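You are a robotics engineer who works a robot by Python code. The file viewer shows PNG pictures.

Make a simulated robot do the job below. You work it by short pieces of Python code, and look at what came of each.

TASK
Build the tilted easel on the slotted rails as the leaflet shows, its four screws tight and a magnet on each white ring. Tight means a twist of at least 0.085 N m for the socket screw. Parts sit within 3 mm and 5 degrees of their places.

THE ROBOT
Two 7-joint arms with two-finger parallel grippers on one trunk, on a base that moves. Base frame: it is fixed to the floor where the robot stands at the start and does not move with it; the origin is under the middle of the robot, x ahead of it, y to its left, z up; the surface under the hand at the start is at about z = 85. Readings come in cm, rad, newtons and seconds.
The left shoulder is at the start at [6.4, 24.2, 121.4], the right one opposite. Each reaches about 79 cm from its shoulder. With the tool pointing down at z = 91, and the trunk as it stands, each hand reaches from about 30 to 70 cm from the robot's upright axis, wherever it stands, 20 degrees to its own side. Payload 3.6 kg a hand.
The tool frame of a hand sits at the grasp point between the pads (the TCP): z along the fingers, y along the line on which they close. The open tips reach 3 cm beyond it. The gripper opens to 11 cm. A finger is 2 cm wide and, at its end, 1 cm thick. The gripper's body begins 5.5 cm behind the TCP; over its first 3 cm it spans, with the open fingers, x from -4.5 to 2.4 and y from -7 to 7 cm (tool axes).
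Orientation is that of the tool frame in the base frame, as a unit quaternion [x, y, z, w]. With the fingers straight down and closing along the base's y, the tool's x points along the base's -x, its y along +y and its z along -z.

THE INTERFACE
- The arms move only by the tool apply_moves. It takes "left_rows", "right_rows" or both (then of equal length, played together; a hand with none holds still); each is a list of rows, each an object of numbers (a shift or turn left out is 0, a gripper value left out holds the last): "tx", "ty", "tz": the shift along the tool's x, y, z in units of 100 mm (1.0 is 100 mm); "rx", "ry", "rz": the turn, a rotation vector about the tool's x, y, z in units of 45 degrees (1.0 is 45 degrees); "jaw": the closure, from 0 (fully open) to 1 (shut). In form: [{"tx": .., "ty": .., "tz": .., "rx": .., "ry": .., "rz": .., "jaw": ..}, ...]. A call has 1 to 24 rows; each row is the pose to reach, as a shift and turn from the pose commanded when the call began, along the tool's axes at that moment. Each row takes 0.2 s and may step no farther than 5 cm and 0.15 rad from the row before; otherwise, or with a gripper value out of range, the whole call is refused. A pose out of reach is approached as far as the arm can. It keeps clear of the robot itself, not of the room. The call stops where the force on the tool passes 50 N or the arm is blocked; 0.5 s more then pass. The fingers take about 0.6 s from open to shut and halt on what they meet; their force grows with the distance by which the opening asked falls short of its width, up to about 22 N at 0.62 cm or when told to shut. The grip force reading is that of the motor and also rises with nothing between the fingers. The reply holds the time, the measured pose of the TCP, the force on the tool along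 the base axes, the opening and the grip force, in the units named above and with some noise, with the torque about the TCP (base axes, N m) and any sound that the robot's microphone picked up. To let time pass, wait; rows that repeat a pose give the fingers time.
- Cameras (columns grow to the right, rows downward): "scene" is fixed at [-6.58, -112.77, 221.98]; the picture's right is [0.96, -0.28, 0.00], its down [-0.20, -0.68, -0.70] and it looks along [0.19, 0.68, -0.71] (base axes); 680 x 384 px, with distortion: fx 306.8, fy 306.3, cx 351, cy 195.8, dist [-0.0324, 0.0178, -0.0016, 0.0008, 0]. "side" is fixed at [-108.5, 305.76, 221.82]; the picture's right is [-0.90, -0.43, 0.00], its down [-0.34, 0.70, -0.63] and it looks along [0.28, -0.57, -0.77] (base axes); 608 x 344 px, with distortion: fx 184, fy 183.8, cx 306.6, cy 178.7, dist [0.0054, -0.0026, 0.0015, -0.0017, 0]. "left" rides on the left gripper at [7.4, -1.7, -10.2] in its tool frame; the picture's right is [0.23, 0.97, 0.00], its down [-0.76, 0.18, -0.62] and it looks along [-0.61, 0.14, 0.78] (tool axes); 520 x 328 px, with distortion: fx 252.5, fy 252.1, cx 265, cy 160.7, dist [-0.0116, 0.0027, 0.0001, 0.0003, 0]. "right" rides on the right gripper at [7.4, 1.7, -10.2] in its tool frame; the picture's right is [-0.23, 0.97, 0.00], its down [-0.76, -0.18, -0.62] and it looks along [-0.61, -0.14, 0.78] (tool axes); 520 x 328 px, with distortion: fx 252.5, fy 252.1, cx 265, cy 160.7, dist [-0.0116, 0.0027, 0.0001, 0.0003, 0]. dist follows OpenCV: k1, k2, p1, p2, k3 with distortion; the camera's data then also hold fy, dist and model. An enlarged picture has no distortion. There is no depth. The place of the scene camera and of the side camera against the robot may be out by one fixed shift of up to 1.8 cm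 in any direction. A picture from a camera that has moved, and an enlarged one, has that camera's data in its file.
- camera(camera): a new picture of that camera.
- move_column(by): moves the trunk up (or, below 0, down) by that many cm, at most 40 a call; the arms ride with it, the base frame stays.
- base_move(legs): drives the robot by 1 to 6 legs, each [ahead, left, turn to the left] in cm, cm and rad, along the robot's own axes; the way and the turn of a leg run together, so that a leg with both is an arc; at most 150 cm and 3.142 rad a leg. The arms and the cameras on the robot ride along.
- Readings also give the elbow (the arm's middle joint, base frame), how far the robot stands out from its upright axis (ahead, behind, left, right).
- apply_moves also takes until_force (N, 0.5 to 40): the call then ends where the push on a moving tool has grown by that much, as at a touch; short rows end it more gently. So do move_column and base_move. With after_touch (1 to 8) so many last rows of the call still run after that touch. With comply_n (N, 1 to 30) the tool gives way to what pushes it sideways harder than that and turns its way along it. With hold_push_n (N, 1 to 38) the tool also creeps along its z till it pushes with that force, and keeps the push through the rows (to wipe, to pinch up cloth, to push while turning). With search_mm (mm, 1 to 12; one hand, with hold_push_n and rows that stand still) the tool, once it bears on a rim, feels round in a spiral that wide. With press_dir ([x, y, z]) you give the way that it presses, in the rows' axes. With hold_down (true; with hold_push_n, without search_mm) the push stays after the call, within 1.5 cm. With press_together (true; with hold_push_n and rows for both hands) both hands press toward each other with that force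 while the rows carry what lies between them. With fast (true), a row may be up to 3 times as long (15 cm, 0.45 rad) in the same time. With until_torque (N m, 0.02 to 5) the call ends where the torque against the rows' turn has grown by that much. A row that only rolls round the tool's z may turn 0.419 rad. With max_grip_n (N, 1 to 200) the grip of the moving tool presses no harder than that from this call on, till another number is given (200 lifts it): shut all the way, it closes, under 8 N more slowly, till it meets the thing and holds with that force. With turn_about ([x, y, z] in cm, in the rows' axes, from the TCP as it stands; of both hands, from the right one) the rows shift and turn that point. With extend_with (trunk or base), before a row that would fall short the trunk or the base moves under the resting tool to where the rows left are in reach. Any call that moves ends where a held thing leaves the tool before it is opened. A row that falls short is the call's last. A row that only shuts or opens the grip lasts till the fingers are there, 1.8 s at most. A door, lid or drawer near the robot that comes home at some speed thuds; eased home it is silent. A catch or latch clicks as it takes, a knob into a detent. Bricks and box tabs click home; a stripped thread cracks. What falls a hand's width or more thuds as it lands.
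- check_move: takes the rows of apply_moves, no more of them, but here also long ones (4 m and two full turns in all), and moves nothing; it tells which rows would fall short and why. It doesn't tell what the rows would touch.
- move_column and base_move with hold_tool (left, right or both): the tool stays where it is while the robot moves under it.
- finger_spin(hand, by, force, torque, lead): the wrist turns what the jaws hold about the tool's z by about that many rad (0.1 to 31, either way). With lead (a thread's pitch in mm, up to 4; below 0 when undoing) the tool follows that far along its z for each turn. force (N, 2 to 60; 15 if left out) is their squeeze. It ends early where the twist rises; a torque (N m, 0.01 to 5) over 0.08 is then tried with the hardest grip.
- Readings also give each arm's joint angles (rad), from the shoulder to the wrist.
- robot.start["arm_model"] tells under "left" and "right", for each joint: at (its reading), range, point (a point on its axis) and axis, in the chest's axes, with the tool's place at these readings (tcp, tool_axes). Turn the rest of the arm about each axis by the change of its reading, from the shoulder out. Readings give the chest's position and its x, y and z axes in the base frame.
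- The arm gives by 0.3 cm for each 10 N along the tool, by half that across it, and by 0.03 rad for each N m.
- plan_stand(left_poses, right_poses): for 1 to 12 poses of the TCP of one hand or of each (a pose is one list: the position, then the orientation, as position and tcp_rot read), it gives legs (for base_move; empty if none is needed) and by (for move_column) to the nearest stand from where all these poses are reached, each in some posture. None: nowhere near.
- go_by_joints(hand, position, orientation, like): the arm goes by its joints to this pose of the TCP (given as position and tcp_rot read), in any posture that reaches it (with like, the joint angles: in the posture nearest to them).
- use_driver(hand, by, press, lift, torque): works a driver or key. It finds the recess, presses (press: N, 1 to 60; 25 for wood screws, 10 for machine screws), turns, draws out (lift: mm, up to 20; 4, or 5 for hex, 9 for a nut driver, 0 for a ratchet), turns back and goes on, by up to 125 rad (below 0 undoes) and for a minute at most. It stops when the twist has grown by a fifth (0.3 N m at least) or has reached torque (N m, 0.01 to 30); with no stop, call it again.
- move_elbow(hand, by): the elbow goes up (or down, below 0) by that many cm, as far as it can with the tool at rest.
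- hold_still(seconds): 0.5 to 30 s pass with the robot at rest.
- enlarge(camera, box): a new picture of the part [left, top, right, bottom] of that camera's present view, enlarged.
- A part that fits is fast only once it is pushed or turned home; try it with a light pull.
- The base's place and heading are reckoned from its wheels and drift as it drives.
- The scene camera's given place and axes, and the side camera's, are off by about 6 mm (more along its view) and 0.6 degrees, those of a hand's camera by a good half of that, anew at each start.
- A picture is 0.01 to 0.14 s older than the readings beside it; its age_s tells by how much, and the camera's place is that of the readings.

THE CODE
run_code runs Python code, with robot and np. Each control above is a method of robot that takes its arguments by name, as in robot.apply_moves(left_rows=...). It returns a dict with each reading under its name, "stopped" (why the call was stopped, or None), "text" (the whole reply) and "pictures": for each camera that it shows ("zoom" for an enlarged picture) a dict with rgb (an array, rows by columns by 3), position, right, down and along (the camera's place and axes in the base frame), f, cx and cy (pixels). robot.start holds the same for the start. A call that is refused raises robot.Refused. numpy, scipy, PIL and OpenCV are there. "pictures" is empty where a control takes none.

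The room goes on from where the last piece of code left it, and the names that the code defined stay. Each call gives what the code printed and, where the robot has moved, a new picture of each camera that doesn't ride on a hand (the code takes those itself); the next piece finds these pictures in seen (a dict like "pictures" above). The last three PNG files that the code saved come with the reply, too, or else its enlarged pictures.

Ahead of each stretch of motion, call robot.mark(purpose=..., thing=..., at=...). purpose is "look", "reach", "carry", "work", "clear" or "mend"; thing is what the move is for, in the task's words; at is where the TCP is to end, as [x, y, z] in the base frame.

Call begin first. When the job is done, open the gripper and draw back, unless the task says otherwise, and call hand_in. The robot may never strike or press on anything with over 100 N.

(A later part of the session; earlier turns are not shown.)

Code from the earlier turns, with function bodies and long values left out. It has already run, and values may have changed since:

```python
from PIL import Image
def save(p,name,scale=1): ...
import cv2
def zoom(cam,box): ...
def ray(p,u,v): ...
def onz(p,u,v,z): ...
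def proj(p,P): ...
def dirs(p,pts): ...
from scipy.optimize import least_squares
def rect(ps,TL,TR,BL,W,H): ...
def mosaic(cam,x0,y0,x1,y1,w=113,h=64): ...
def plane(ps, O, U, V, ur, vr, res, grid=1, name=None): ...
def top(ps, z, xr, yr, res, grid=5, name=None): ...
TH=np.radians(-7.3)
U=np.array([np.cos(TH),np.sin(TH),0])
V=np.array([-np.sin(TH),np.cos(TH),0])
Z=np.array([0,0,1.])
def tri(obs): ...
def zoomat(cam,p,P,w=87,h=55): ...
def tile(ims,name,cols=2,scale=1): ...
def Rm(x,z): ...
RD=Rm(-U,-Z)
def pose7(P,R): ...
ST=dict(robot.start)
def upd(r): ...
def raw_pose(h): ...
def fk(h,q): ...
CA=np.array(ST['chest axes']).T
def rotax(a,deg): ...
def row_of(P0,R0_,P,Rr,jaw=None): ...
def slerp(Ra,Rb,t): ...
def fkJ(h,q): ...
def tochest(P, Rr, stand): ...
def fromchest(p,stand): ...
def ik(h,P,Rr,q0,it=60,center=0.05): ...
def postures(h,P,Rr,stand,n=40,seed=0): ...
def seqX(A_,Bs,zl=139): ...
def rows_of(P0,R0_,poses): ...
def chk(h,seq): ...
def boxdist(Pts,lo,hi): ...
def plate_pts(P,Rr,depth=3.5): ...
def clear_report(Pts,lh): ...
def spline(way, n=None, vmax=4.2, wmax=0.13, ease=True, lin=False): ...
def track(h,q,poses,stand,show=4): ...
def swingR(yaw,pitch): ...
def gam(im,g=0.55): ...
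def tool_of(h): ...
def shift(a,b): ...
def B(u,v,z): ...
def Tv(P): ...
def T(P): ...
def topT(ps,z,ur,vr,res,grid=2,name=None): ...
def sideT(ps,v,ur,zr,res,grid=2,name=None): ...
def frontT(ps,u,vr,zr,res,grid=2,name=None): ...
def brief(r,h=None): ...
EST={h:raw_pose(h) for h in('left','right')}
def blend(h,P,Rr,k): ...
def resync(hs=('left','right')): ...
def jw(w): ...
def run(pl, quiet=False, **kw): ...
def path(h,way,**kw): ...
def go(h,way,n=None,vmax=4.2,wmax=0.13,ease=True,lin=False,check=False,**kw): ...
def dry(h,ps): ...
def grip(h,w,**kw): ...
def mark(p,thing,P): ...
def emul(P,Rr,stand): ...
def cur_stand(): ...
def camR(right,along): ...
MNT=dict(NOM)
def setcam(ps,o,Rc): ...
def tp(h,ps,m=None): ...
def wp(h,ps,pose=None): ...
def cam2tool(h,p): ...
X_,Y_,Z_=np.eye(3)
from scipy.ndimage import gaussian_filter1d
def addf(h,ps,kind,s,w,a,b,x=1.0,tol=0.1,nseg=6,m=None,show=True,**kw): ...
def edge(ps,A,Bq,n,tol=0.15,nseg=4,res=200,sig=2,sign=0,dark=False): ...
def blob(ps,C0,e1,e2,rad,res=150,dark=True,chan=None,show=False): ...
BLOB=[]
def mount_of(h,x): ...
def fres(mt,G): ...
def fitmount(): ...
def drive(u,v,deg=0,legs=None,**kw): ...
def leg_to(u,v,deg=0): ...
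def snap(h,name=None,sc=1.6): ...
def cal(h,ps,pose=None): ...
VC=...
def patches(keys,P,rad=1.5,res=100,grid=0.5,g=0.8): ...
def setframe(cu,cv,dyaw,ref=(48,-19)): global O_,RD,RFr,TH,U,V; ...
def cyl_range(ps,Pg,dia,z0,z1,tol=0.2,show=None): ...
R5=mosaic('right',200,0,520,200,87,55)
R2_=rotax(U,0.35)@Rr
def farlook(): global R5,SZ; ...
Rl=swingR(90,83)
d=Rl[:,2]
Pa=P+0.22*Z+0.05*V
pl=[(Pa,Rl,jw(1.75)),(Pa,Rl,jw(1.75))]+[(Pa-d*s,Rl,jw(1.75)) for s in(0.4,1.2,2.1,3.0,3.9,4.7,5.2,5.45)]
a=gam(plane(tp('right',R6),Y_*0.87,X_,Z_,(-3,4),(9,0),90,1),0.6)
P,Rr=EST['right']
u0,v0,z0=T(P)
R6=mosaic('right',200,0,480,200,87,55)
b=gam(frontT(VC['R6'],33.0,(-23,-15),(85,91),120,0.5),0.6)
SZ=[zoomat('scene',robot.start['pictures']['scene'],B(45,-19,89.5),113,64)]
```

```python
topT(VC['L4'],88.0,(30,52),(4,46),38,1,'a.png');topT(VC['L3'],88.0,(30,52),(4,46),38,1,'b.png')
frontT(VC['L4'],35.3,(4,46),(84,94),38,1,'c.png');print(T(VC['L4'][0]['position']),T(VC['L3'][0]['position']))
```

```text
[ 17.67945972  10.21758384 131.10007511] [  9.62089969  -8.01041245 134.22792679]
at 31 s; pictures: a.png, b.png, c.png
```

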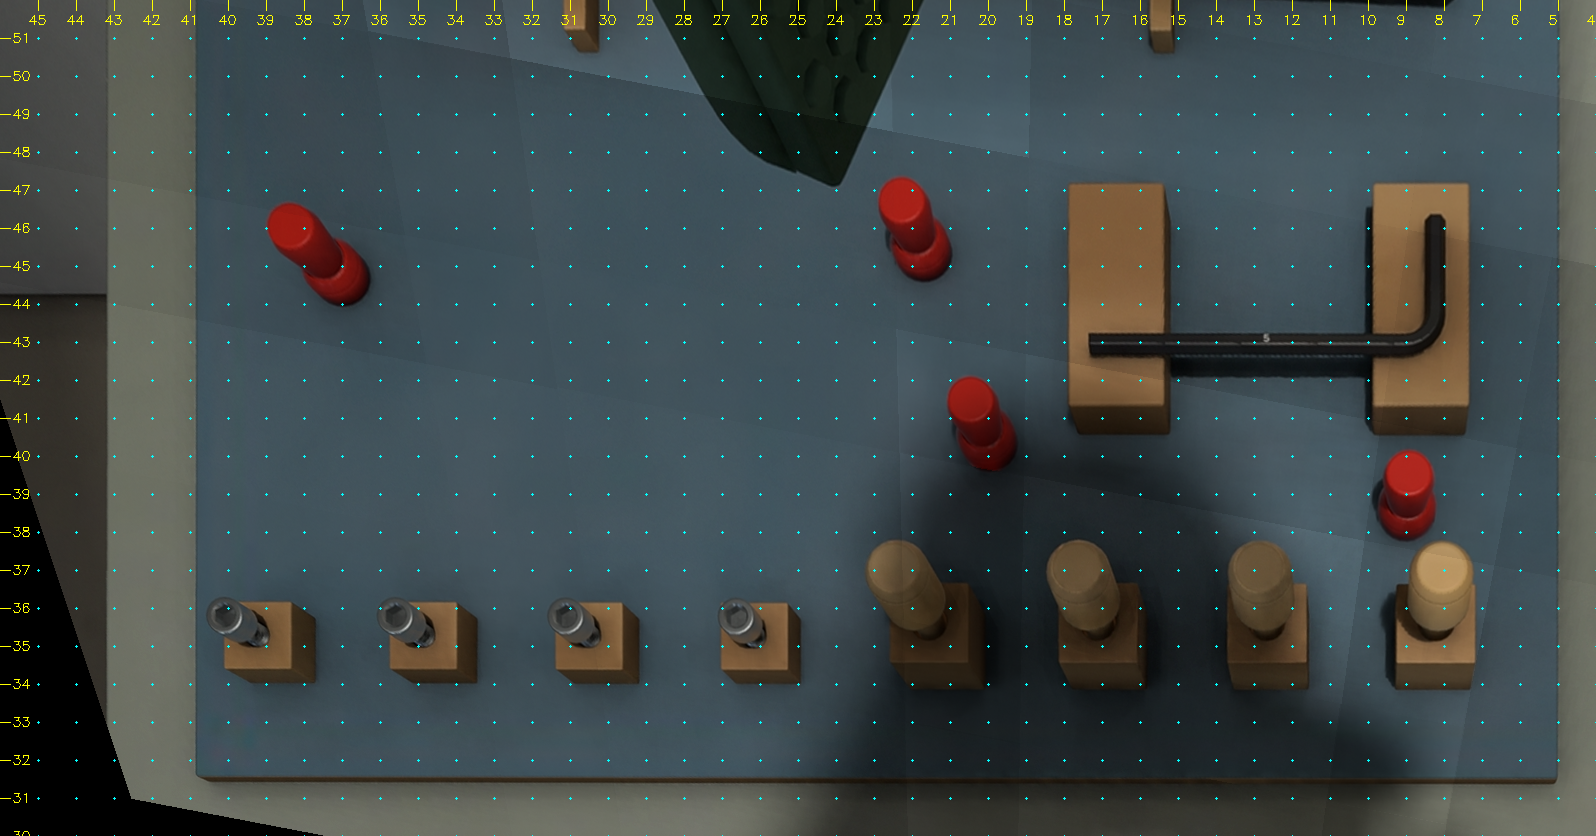

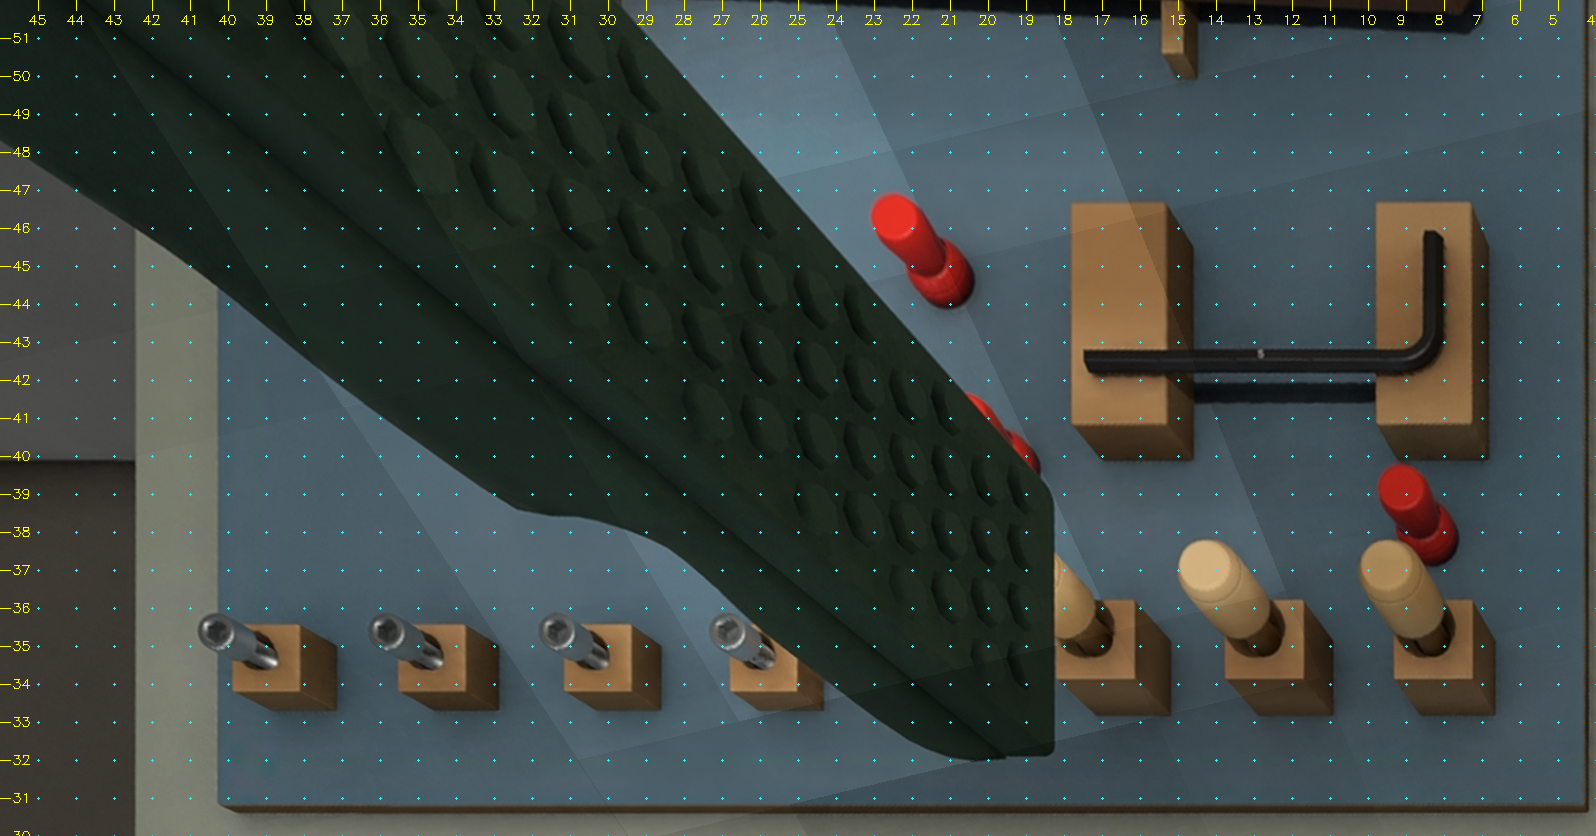

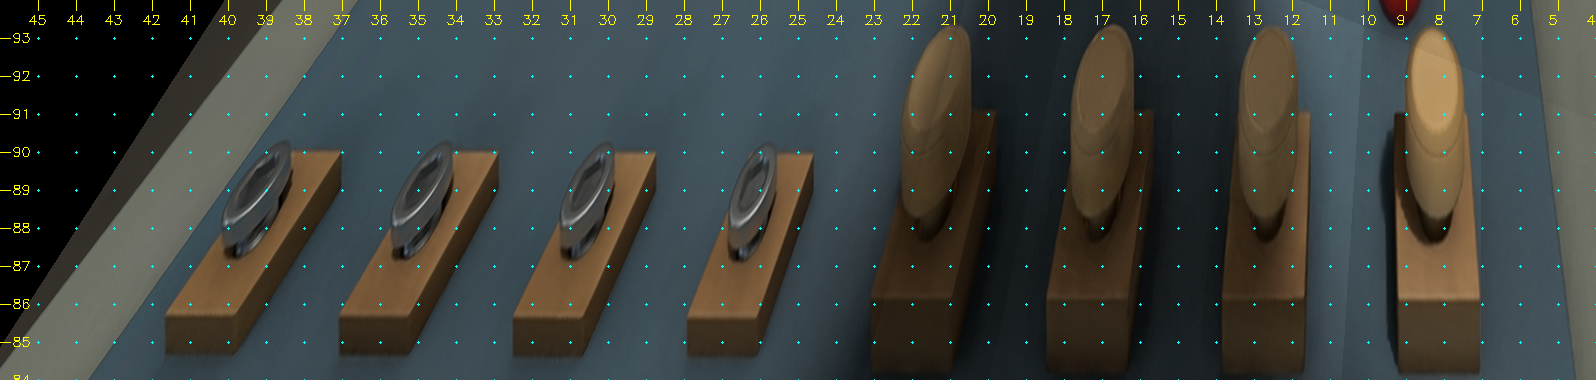

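```python
def tochest(P,Rr,stand):
    Q=rotax(Z,np.degrees(TH)+stand[2]);S=B(stand[0],stand[1],stand[3] if len(stand)>3 else 0)
    Pl=Q.T@(P-S);Rl=Q.T@Rr
    return CA.T@(Pl-np.array([4.5,0.33,121.69])),CA.T@Rl
C_=(9.5,-24,0,0)
def yawR(a): return rotax(Z,a)@RD
seq=[(B(35.2,26.4,100),yawR(0),C_),(B(35.2,26.4,91),yawR(0),C_),(B(35.2,39.7,91),yawR(0),C_),(B(38,-3.5,95),yawR(0),C_),(B(58,-3.5,92),yawR(0),C_),(B(58,-34.5,97),yawR(0),C_),(B(58,-34.5,92),yawR(0),C_),(B(38,-34.5,92),yawR(0),C_)]
r=chk('left',seq)
q=np.array(ST['left_joint angles'])
for P,Rr,s in seq:
    q,e=ik('left',*tochest(P,Rr,s),q,40,0.05);print(T(P),q.round(2),round(e,3),T(fromchest(fkJ('left',q)[2][3],s)).round(0))
u0,v0,z0=T(EST['right'][0])
out=[(B(u0-2.5,v0,z0+0.2),swingR(90,87),jw(1.9)),(B(24,-22,97),swingR(88,68),jw(2.6)),(B(15,-34,111),swingR(60,25),jw(4)),(B(8,-44,117),swingR(0,0),jw(4.5))]
po=path('right',out,wmax=.135,vmax=4.6);print(len(po),dry('right',po))
```

```text
left hand would fall short: row 4, 6, 7, 8 (row 4: joint 4 at its end (1 is at the shoulder); short by 11.9 cm and 0.0 rad; another posture of the arm reaches the last pose; with extend_with the robot looks for a place from which the rows are in reach)
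[ 35.2  26.4 100. ] [ 1.52  1.96 -1.54  2.2   2.07 -1.72  0.77] 0.0 [  7.  30. 123.]
[35.2 26.4 91. ] [ 1.21  1.86 -1.61  2.13  1.76 -1.26  0.66] 0.0 [ 10.  31. 124.]
[35.2 39.7 91. ] [ 1.12  1.83 -1.54  1.64  2.03 -1.22  0.11] 0.0 [ 12.  31. 124.]
[38.  -3.5 95. ] [ 1.33  1.   -1.53  2.51  1.86 -1.92  2.15] 0.028 [ 34.  25. 115.]
[58.  -3.5 92. ] [ 1.37  0.72 -1.46  1.72  1.88 -1.81  1.56] 0.0 [ 40.  19. 114.]
[ 58.  -34.5  97. ] [ 1.52 -0.19 -1.5   1.04  1.99 -1.91  1.84] 0.0 [ 46.  -8. 117.]
[ 58.  -34.5  92. ] [ 1.4  -0.21 -1.48  0.98  1.84 -1.86  1.77] 0.0 [ 45.  -9. 113.]
[ 38.  -34.5  92. ] [ 1.52 -0.15 -1.77  1.76  1.89 -1.72  2.47] 0.0 [ 46.  -7. 116.]
20 every row is in reach
at 31 s; pictures: scene, side
```

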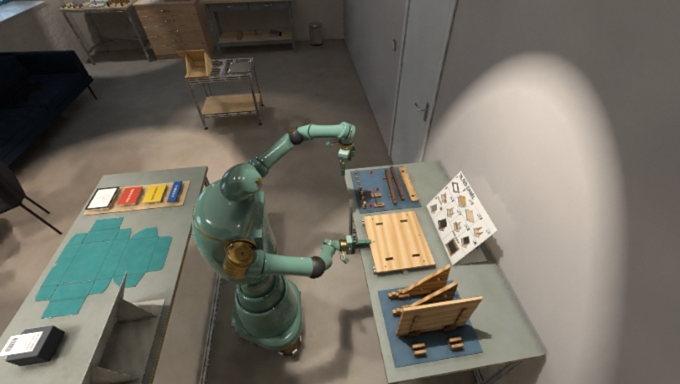

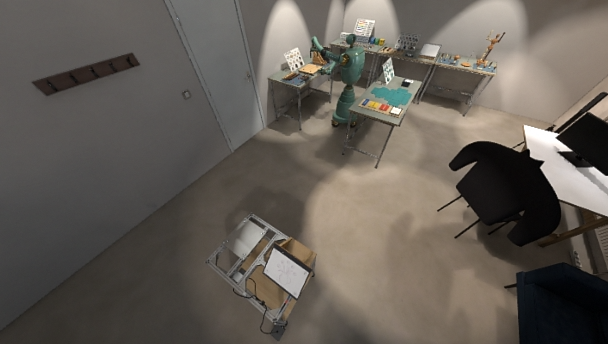

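```python
C_=(6,-26.5,0,0)
seq=[(B(35.2,26.4,100),yawR(0),C_),(B(35.2,26.4,91),yawR(0),C_),(B(35.2,39.7,91),yawR(0),C_),(B(39,15,97),yawR(0),C_),(B(38,-3.5,96),yawR(0),C_),(B(38,-3.5,92),yawR(0),C_),(B(58,-3.5,92),yawR(0),C_),(B(58,-34.5,97),yawR(-20),C_),(B(58,-34.5,92),yawR(-20),C_),(B(38,-34.5,92),yawR(-20),C_)]
r=chk('left',seq)
out=[(B(u0-2.5,v0,z0+0.2),swingR(90,87),jw(1.9)),(B(24,-23,97),swingR(88,68),jw(2.6)),(B(15,-37,111),swingR(58,25),jw(4)),(B(8,-49,117),swingR(0,0),jw(4.5))]
po=path('right',out,wmax=.135,vmax=4.6);print(len(po),dry('right',po))
if 'every' in r['text'] and 'every' in dry('right',po):
    mark('clear','base plate',out[-1][0]);run({'right':po})
    mark('reach','screw',B(35.2,26.4,91));drive(6,-26.5,0)
    L=snap('left');R=snap('right');tile([L,R],'a.png',2,1.6)
```

```text
left hand would fall short: row 10 (row 10: the arm would meet the other arm; short by 15.6 cm and 0.0 rad; the last pose is in reach with the trunk moved by -5.0 cm; with extend_with the robot looks for a place from which the rows are in reach)
20 every row is in reach
at 31 s; pictures: scene, side
```

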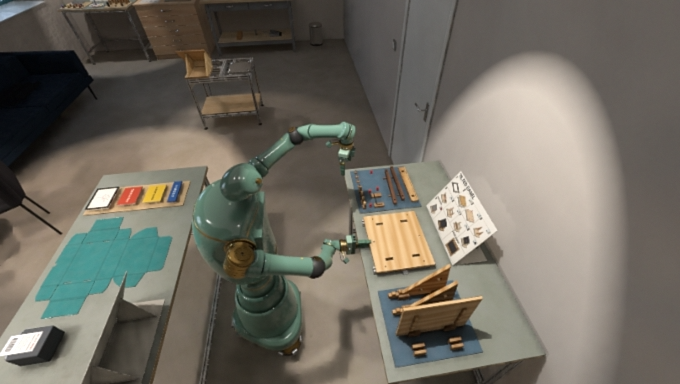

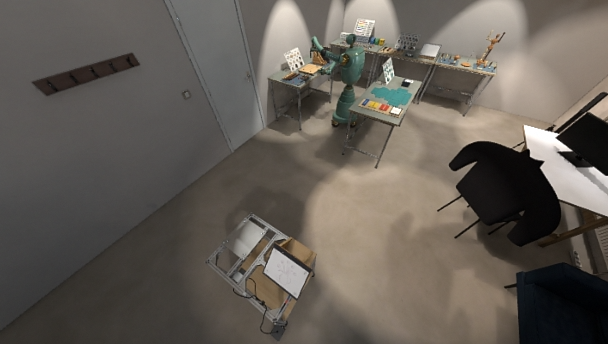

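```python
mark('clear','base plate',out[-1][0]);r=run({'right':po})
if r['stopped'] is None:
    mark('reach','screw',B(35.2,26.4,91));drive(6,-26.5,0)
    L=snap('left');R=snap('right');tile([L,R],'a.png',2,1.6)
```

```text
t=36.0 stopped=None
  right T[  8.02 -48.87 117.  ] z[-0.     0.004 -1.   ] x[-1.     0.006  0.   ] F[-0.3 -0.  -0.1] M[-0.01  0.01 -0.01] w=4.50 g=0.1 q=[ 2.25  1.14 -1.71  2.08  2.74 -2.22  1.76]
  right joints allow a turn about the tool's z of: [1.745, -4.887]
t=41.1 stopped=None
  left T[ 60.43   0.88 121.33] z[ 0.     0.002 -1.   ] x[-0.912  0.409  0.001] F[ 0.3 -0.2  0.6] M[-0.01 -0.    0.01] w=10.98 g=0.0 q=[ 2.09  0.66 -1.61  1.23  2.7  -2.38  1.08]
  right T[ 43.6  -56.7  117.03] z[ 0.002  0.002 -1.   ] x[-1.     0.006 -0.002] F[ 0.1 -0.7 -0.6] M[-0.04 -0.03 -0.02] w=4.50 g=0.0 q=[ 2.25  1.14 -1.71  2.08  2.74 -2.22  1.76]
stand [  5.39 -26.64   0.03  -0.19]
at 41 s; pictures: scene, side, a.png
```

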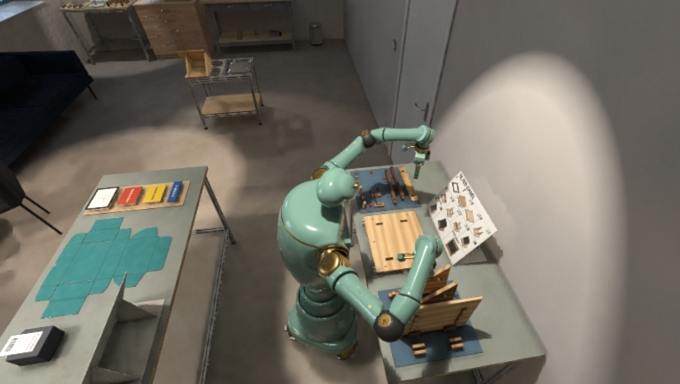

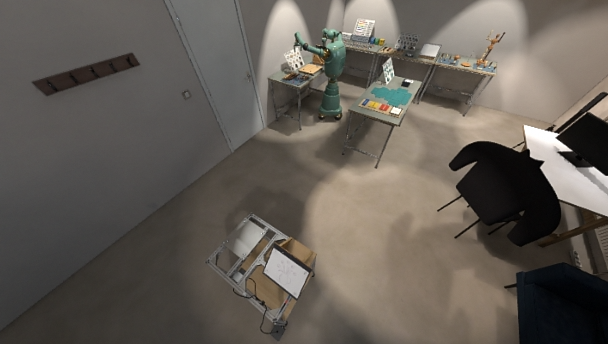

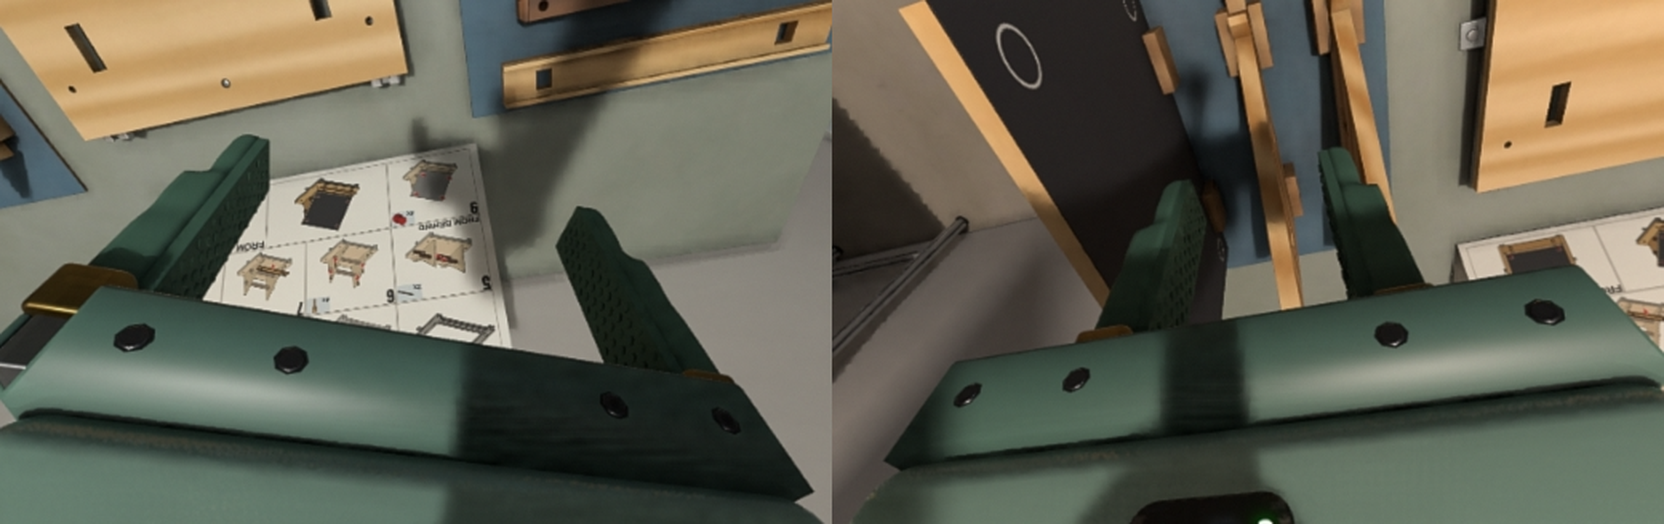

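```python
def look(h,box=(0,0,520,240),w=130,hh=82,fuse=0.35):
    ps=mosaic(h,*box,w,hh)
    if fuse: blend(h,*cam2tool(h,ps[0]),fuse)
    return wp(h,ps)
VC['L5']=look('left');VC['R7']=look('right')
ZP=89.1
BLOB.clear()
for k,pts in(('L5',[(58,-3.5),(58,-34.5)]),('R7',[(58,-34.5)])):
    for u,v in pts:
        p,d=blob(VC[k],B(u,v,ZP),V,U,1.2,100);print(k,u,v,T(p).round(2),round(d,2))
tile(BLOB,'a.png',4)
topT(VC['L5'],ZP,(50,66),(-39,1),40,1,'b.png');topT(VC['R7'],ZP,(42,66),(-62,-22),40,1,'c.png');
print(T(VC['L5'][0]['position']),T(VC['R7'][0]['position']))
```

```text
L5 58 -3.5 [58.09 -3.79 89.1 ] 0.72
L5 58 -34.5 [ 58.11 -34.75  89.1 ] 0.71
R7 58 -34.5 [ 58.11 -34.86  89.1 ] 0.71
[ 53.14040743   2.21502925 131.1535653 ] [ 36.49111968 -55.11956816 127.25900579]
at 41 s; pictures: a.png, b.png, c.png
```

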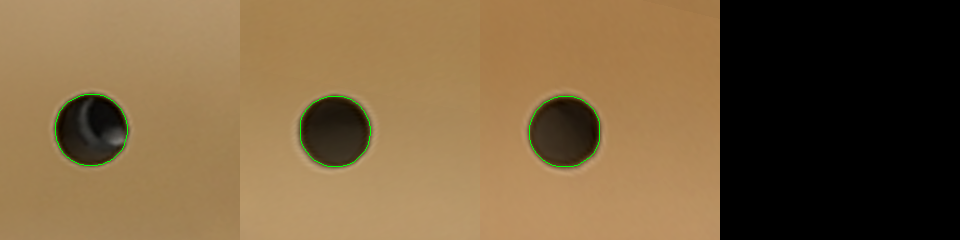

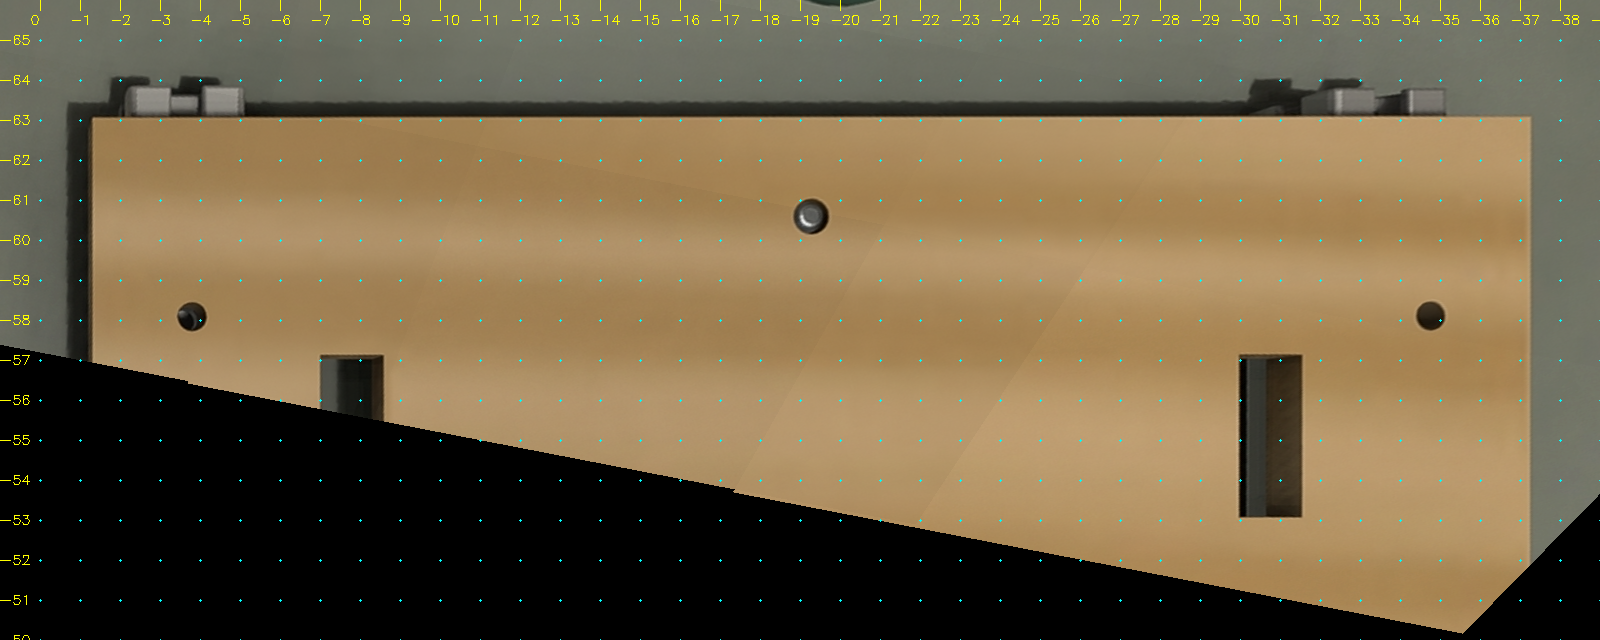

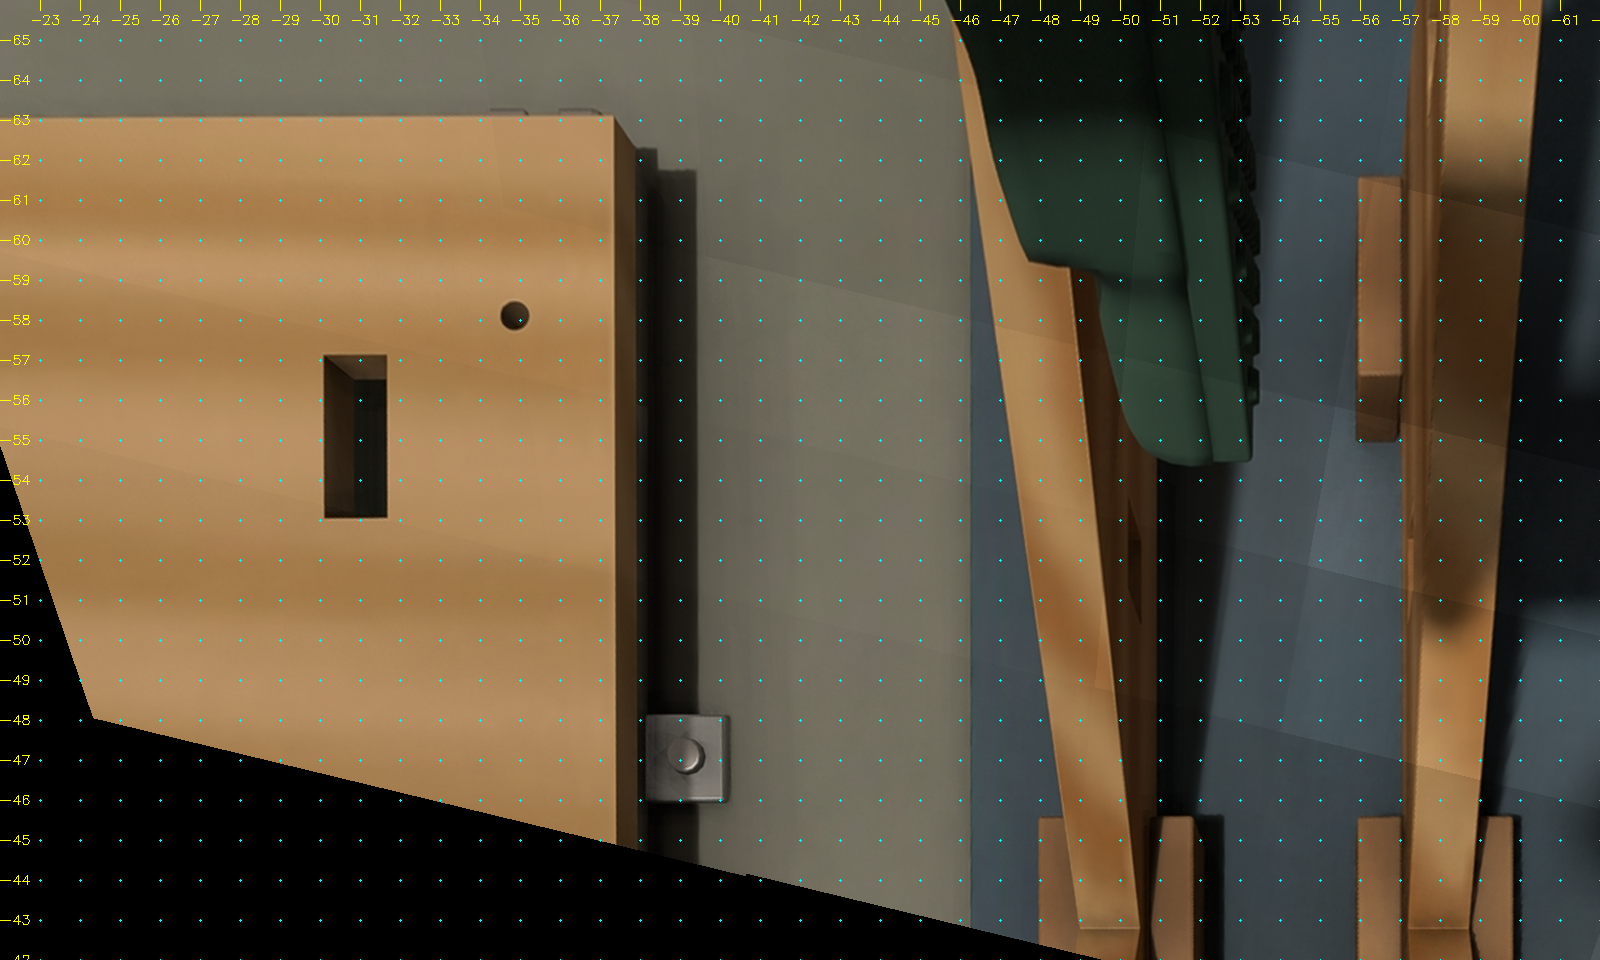

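```python
setframe(48.11,-19.3,0.05);ZP=89.03
SCR=[26.55,30.95,35.4,39.8]
mark('reach','screw',B(35.2,SCR[0],91.1))
r=go('left',[(B(38,23,104),yawR(-3),jw(3.2)),(B(35.2,SCR[0],94.2),yawR(0),jw(2.4))],check=True)
def lookat(h,P,fuse=0.3,extra=()):
    p=setcam([robot.start['pictures']['scene']],*MNT[h])[0]
    p=dict(p,f=252.5,fy=252.1,cx=265.,cy=160.7,dist=np.array([-0.0116,0.0027,0.0001,0.0003,0]),rgb=np.zeros((328,520,3)))
    pw=wp(h,[p])[0];ps=[zoomat(h,pw,Q) for Q in [P,*extra]]
    if fuse: blend(h,*cam2tool(h,ps[0]),fuse)
    return wp(h,ps)
ps=lookat('left',B(35.2,SCR[0],88.6),extra=[B(35.2,SCR[0],86.6),B(35.2,SCR[1],88.6),B(35.2,SCR[2],88.6),B(35.2,SCR[3],88.6)]);VC['Ls']=ps
a=topT(ps,88.65,(33.2,37.2),(SCR[0]-2,SCR[0]+2),150,0.5);b=frontT(ps,35.2,(SCR[0]-2,SCR[0]+2),(85.5,89.5),150,0.5)
tile([gam(a,.8),gam(b,.8)],'a.png',2);snap('left','b.png');print(T(EST['left'][0]),T(ps[0]['position']))
```

```text
frame [ 0.11 -0.34  0.  ] -6.63
t=44.1 stopped=None
  left T[34.82 26.46 94.24] z[-0.004 -0.    -1.   ] x[-1.     0.     0.004] F[-0.4 -1.2  0. ] M[ 0.05 -0.02  0.04] w=2.39 g=0.1 q=[ 1.94  1.85 -2.    1.99  1.95 -1.71  0.68]
  left joints allow a turn about the tool's z of: [3.84, -2.269]
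[34.96939456 26.51815398 94.23297709] [ 27.69959282  24.75785764 104.10434498]
at 44 s; pictures: scene, side, a.png, b.png
```

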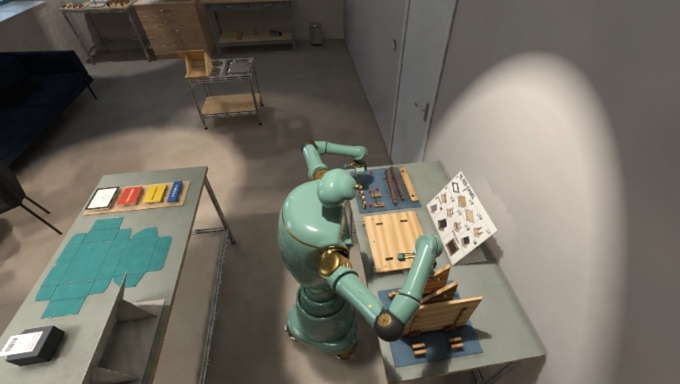

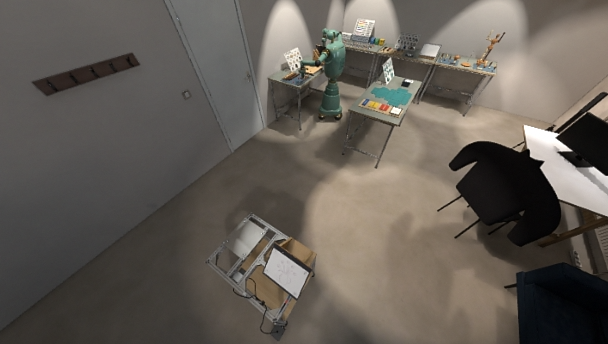

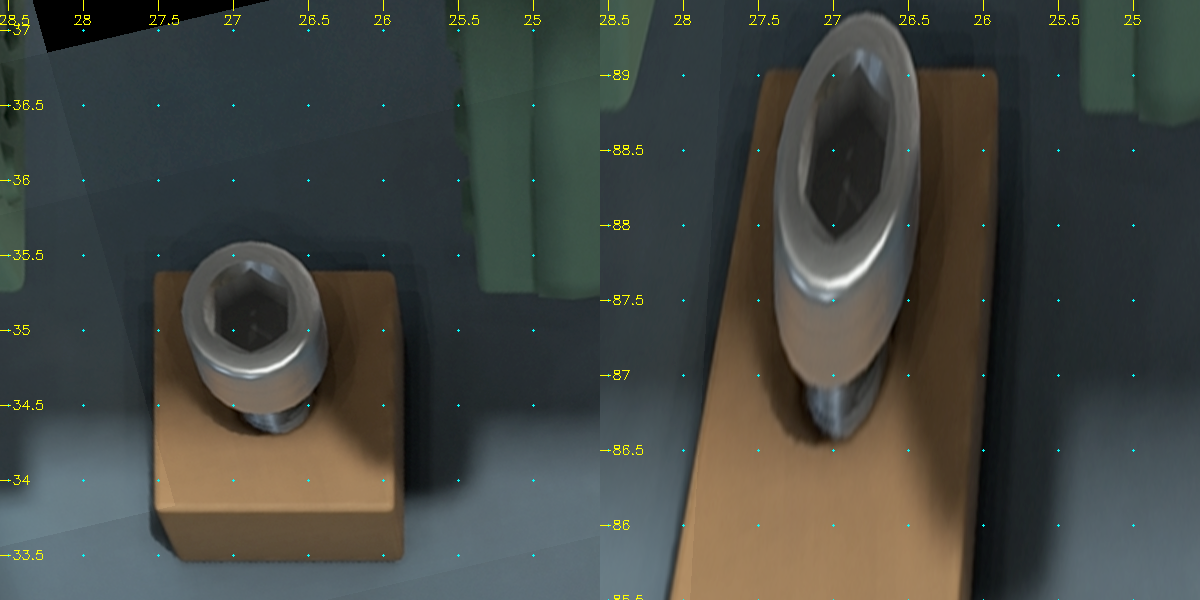

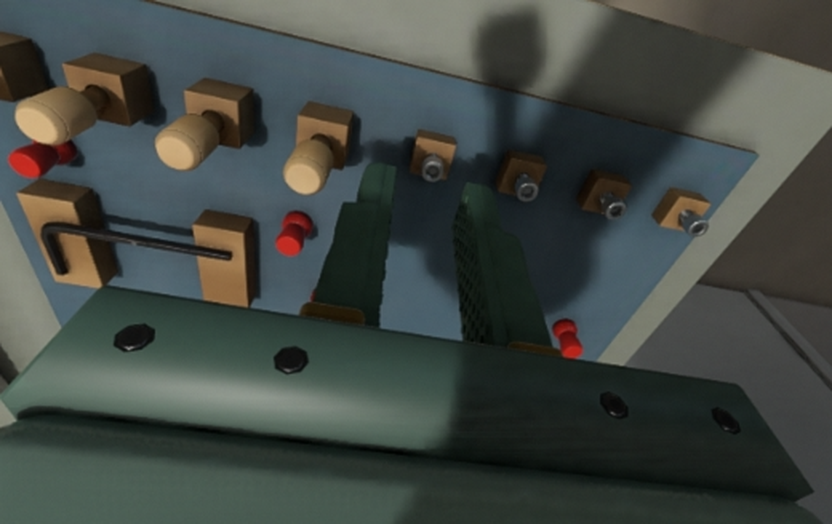

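```python
def ringfit(ps,C0,r0,tol=0.12,res=200,e1=None,e2=None,arc=(0,360),sign=0,n=36,draw=True,fixr=False):
    e1=U if e1 is None else e1;e2=V if e2 is None else e2
    rad=r0+tol+0.15;C0=np.array(C0,float)
    im=plane(ps,C0,e2,e1,(rad,-rad),(rad,-rad),res,0);g=255*(im/255.)**0.6
    c=np.zeros(2);r=r0
    for it in range(3):
        pts=[];t=tol if it==0 else max(tol/2.5,0.03)
        for a in np.radians(np.linspace(arc[0],arc[1],n,endpoint=False)):
            rr=np.arange(r-t-.03,r+t+.03,1/res);aa=a+np.radians([-3,-1.5,0,1.5,3])[:,None]
            x=c[0]+rr*np.cos(aa);y=c[1]+rr*np.sin(aa)
            pr=cv2.remap(g.astype(np.float32),((rad-y)*res).astype(np.float32),((rad-x)*res).astype(np.float32),cv2.INTER_LINEAR).mean(0)
            g3=gaussian_filter1d(pr,2,axis=0,order=1);m=np.linalg.norm(g3,axis=1)
            if sign: m=m*(np.sign(g3.sum(1))==sign)
            i=5+np.argmax(m[5:-5]);pts.append([c[0]+rr[i]*np.cos(a),c[1]+rr[i]*np.sin(a)])
        pts=np.array(pts)
        s=least_squares(lambda x:np.r_[np.hypot(pts[:,0]-x[0],pts[:,1]-x[1])-x[2],(x[2]-r0)*(10 if fixr else 0)],[c[0],c[1],r],loss='cauchy',f_scale=0.01);c=s.x[:2];r=s.x[2]
    if draw:
        im=gam(im,.7).copy();cv2.circle(im,(int((rad-c[1])*res*16),int((rad-c[0])*res*16)),int(r*res*16),(0,255,0),1,cv2.LINE_AA,4)
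        for p in pts: cv2.circle(im,(int((rad-p[1])*res),int((rad-p[0])*res)),1,(255,0,0),-1)
        BLOB.append(im)
    return C0+c[0]*e1+c[1]*e2,2*r
BLOB.clear()
for k in range(4):
    p,d=ringfit(VC['Ls'],B(35.16,26.88+4.42*k,88.65),0.46,0.1,arc=(-80,110),sign=-1);print(T(p).round(3),round(d,3))
tile(BLOB,'a.png',4,1.3)
```

```text
[35.131 26.878 88.65 ] 0.925
[35.06  31.118 88.65 ] 1.034
[35.023 35.57  88.65 ] 0.925
[35.092 40.056 88.65 ] 1.13
at 44 s; pictures: a.png
```

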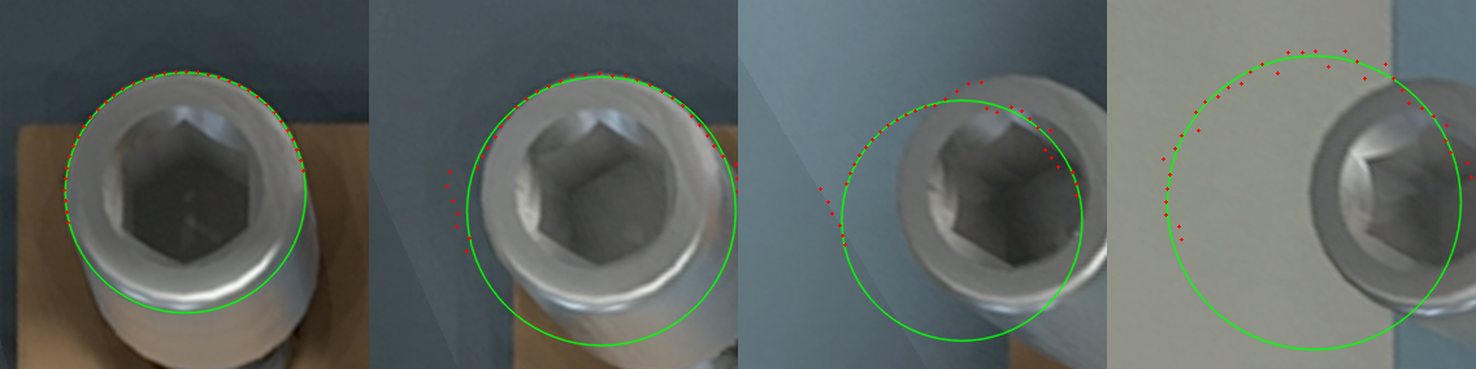

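```python
SCR=[27.0,31.5,36.0,40.5];ZH=87.72
r=go('left',[(B(35.58,27.0,91.6),yawR(0)),(B(35.58,27.0,90.22),yawR(0))],vmax=1.5)
def tz(h,Pt,extra=()):
    P,Rr=EST[h];ps=lookat(h,P+Rr@np.array(Pt,float),fuse=0.25,extra=[P+Rr@np.array(e,float) for e in extra]);return ps,tp(h,ps)
ps,pt=tz('left',(0,0,2.7),[(0,4.5,2.5),(0,9,2.5)])
BLOB.clear()
for k in range(3):
    p,d=ringfit(pt,[0,4.5*k,2.5],0.49,0.2,e1=-X_,e2=Y_,arc=(-80,110),sign=-1);print(p.round(3),round(d,3))
tile(BLOB+[gam(plane(pt,Z_*2.5,Y_,X_,(2,-2),(-2,2),100,.5))],'a.png',4,1.1)
```

```text
t=45.9 stopped=None
  left T[35.78 27.01 90.03] z[ 0.  0. -1.] x[-1.  0.  0.] F[ 0.4  0.3 -0.1] M[-0.01  0.01  0.03] w=2.39 g=0.0 q=[ 1.91  1.78 -2.11  1.91  1.85 -1.5   0.6 ]
  left joints allow a turn about the tool's z of: [3.665, -2.269]
[0.171 0.115 2.5  ] 0.994
[0.179 4.681 2.5  ] 1.001
[0.418 8.861 2.5  ] 1.478
at 46 s; pictures: scene, side, a.png
```

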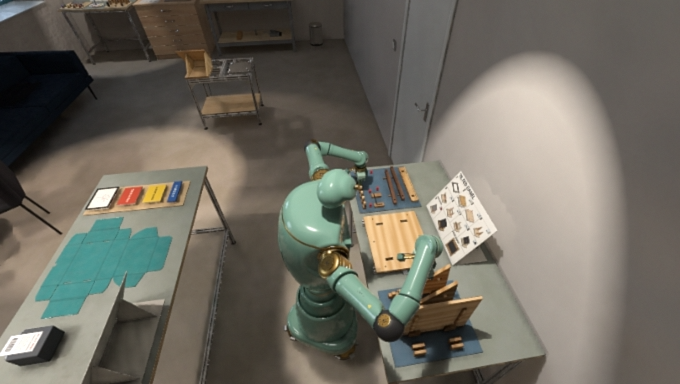

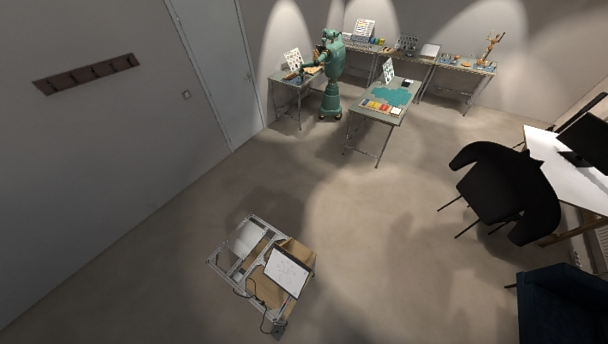

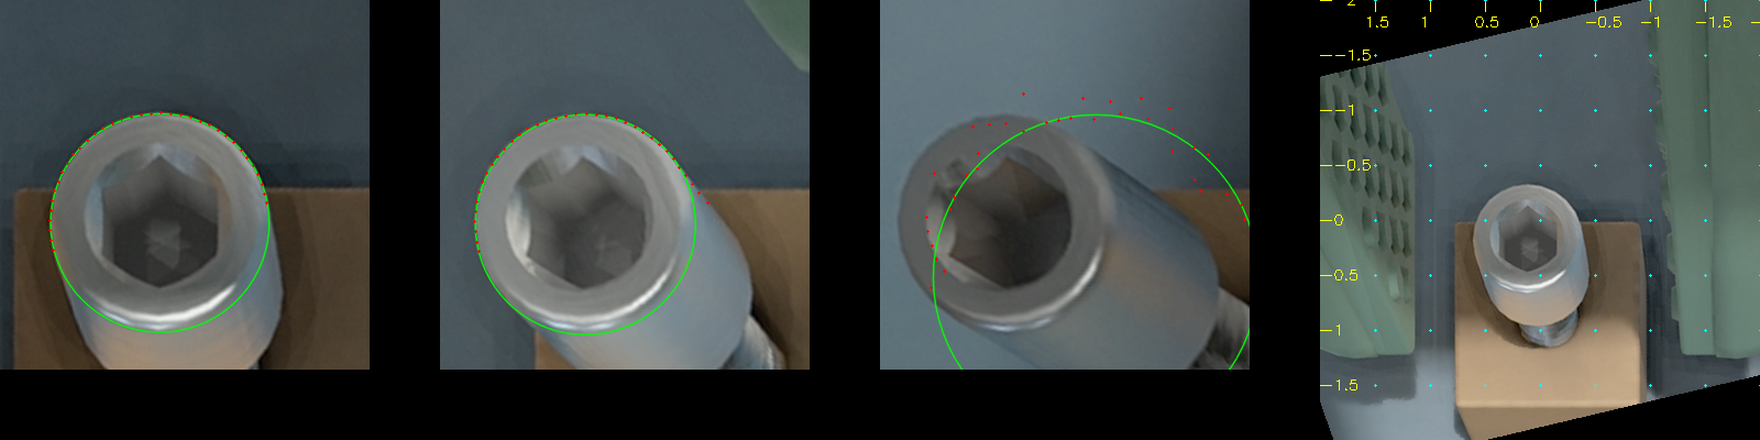

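```python
def tmove(h,d,jaw=None,rep=1,**kw):
    P,Rr=EST[h];return run({h:[(P+Rr@np.array(d,float),Rr,jaw)]*rep},**kw)
P,Rr=EST['left'];P2=P+Rr@np.array([0.27,0.09,-0.18])
r=run({'left':[(P2,Rr,jw(2.0)),(P2,Rr,jw(1.6)),(P2,Rr,1.0),(P2,Rr,1.0)]})
ps,pt=tz('left',(0,0,2.9))
BLOB.clear();p,d=ringfit(pt,[0,0,2.5],0.49,0.1,e1=-X_,e2=Y_,arc=(-50,60),sign=-1,fixr=True);print(p.round(3),round(d,3));print(T(EST['left'][0]))
tile(BLOB+[gam(plane(pt,Z_*2.5,Y_,X_,(2,-2),(-2,2),100,.5))],'a.png',2,1.3)
if 0.7<r['left_grip_width']<1.1:
    HOLES=[(38,-3.5),(58,-34.5),(58,-3.5),(38,-34.5)]
    mark('carry','screw',B(38,-3.5,92.5))
    u,v,z=T(EST['left'][0])
    r=go('left',[(B(u,v,z+2.5),yawR(0)),(B(u+1.5,v-3,98.5),yawR(0)),(B(39,8,99),yawR(-12)),(B(38,-3.5,94.9),yawR(-20))],check=True)
    ps,pt=tz('left',(0,0,4.5));VC['Lh']=ps
    a=gam(plane(pt,X_*0,Y_,Z_,(2,-2),(2,7),130,.5));b=topT(ps,ZP,(36,40),(-5.5,-1.5),160,0.5)
    tile([a,b],'b.png',2)
```

```text
t=47.2 stopped=None
  left T[35.56 27.16 90.32] z[ 0.  0. -1.] x[-1.  0.  0.] F[-0.2 -0.4  1.1] M[-0.02  0.01 -0.03] w=0.86 g=22.3 q=[ 1.91  1.79 -2.1   1.91  1.85 -1.51  0.59]
  left_mean force: [-0.07, -0.21, 0.58]
  right_mean force: [-0.19, -0.1, -0.27]
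  left joints allow a turn about the tool's z of: [3.665, -2.443]
[0.019 0.02  2.5  ] 0.98
[35.46485472 27.06139598 90.31775191]
t=49.9 stopped=None
  left T[38.44 -3.5  94.88] z[-0.002  0.    -1.   ] x[-0.94   0.342  0.002] F[0.7 0.4 0. ] M[0.03 0.   0.03] w=0.86 g=21.9 q=[ 1.8   1.05 -1.95  2.4   1.86 -1.59  1.49]
  left joints allow a turn about the tool's z of: [4.538, -1.571]
at 50 s; pictures: scene, side, a.png, b.png
```

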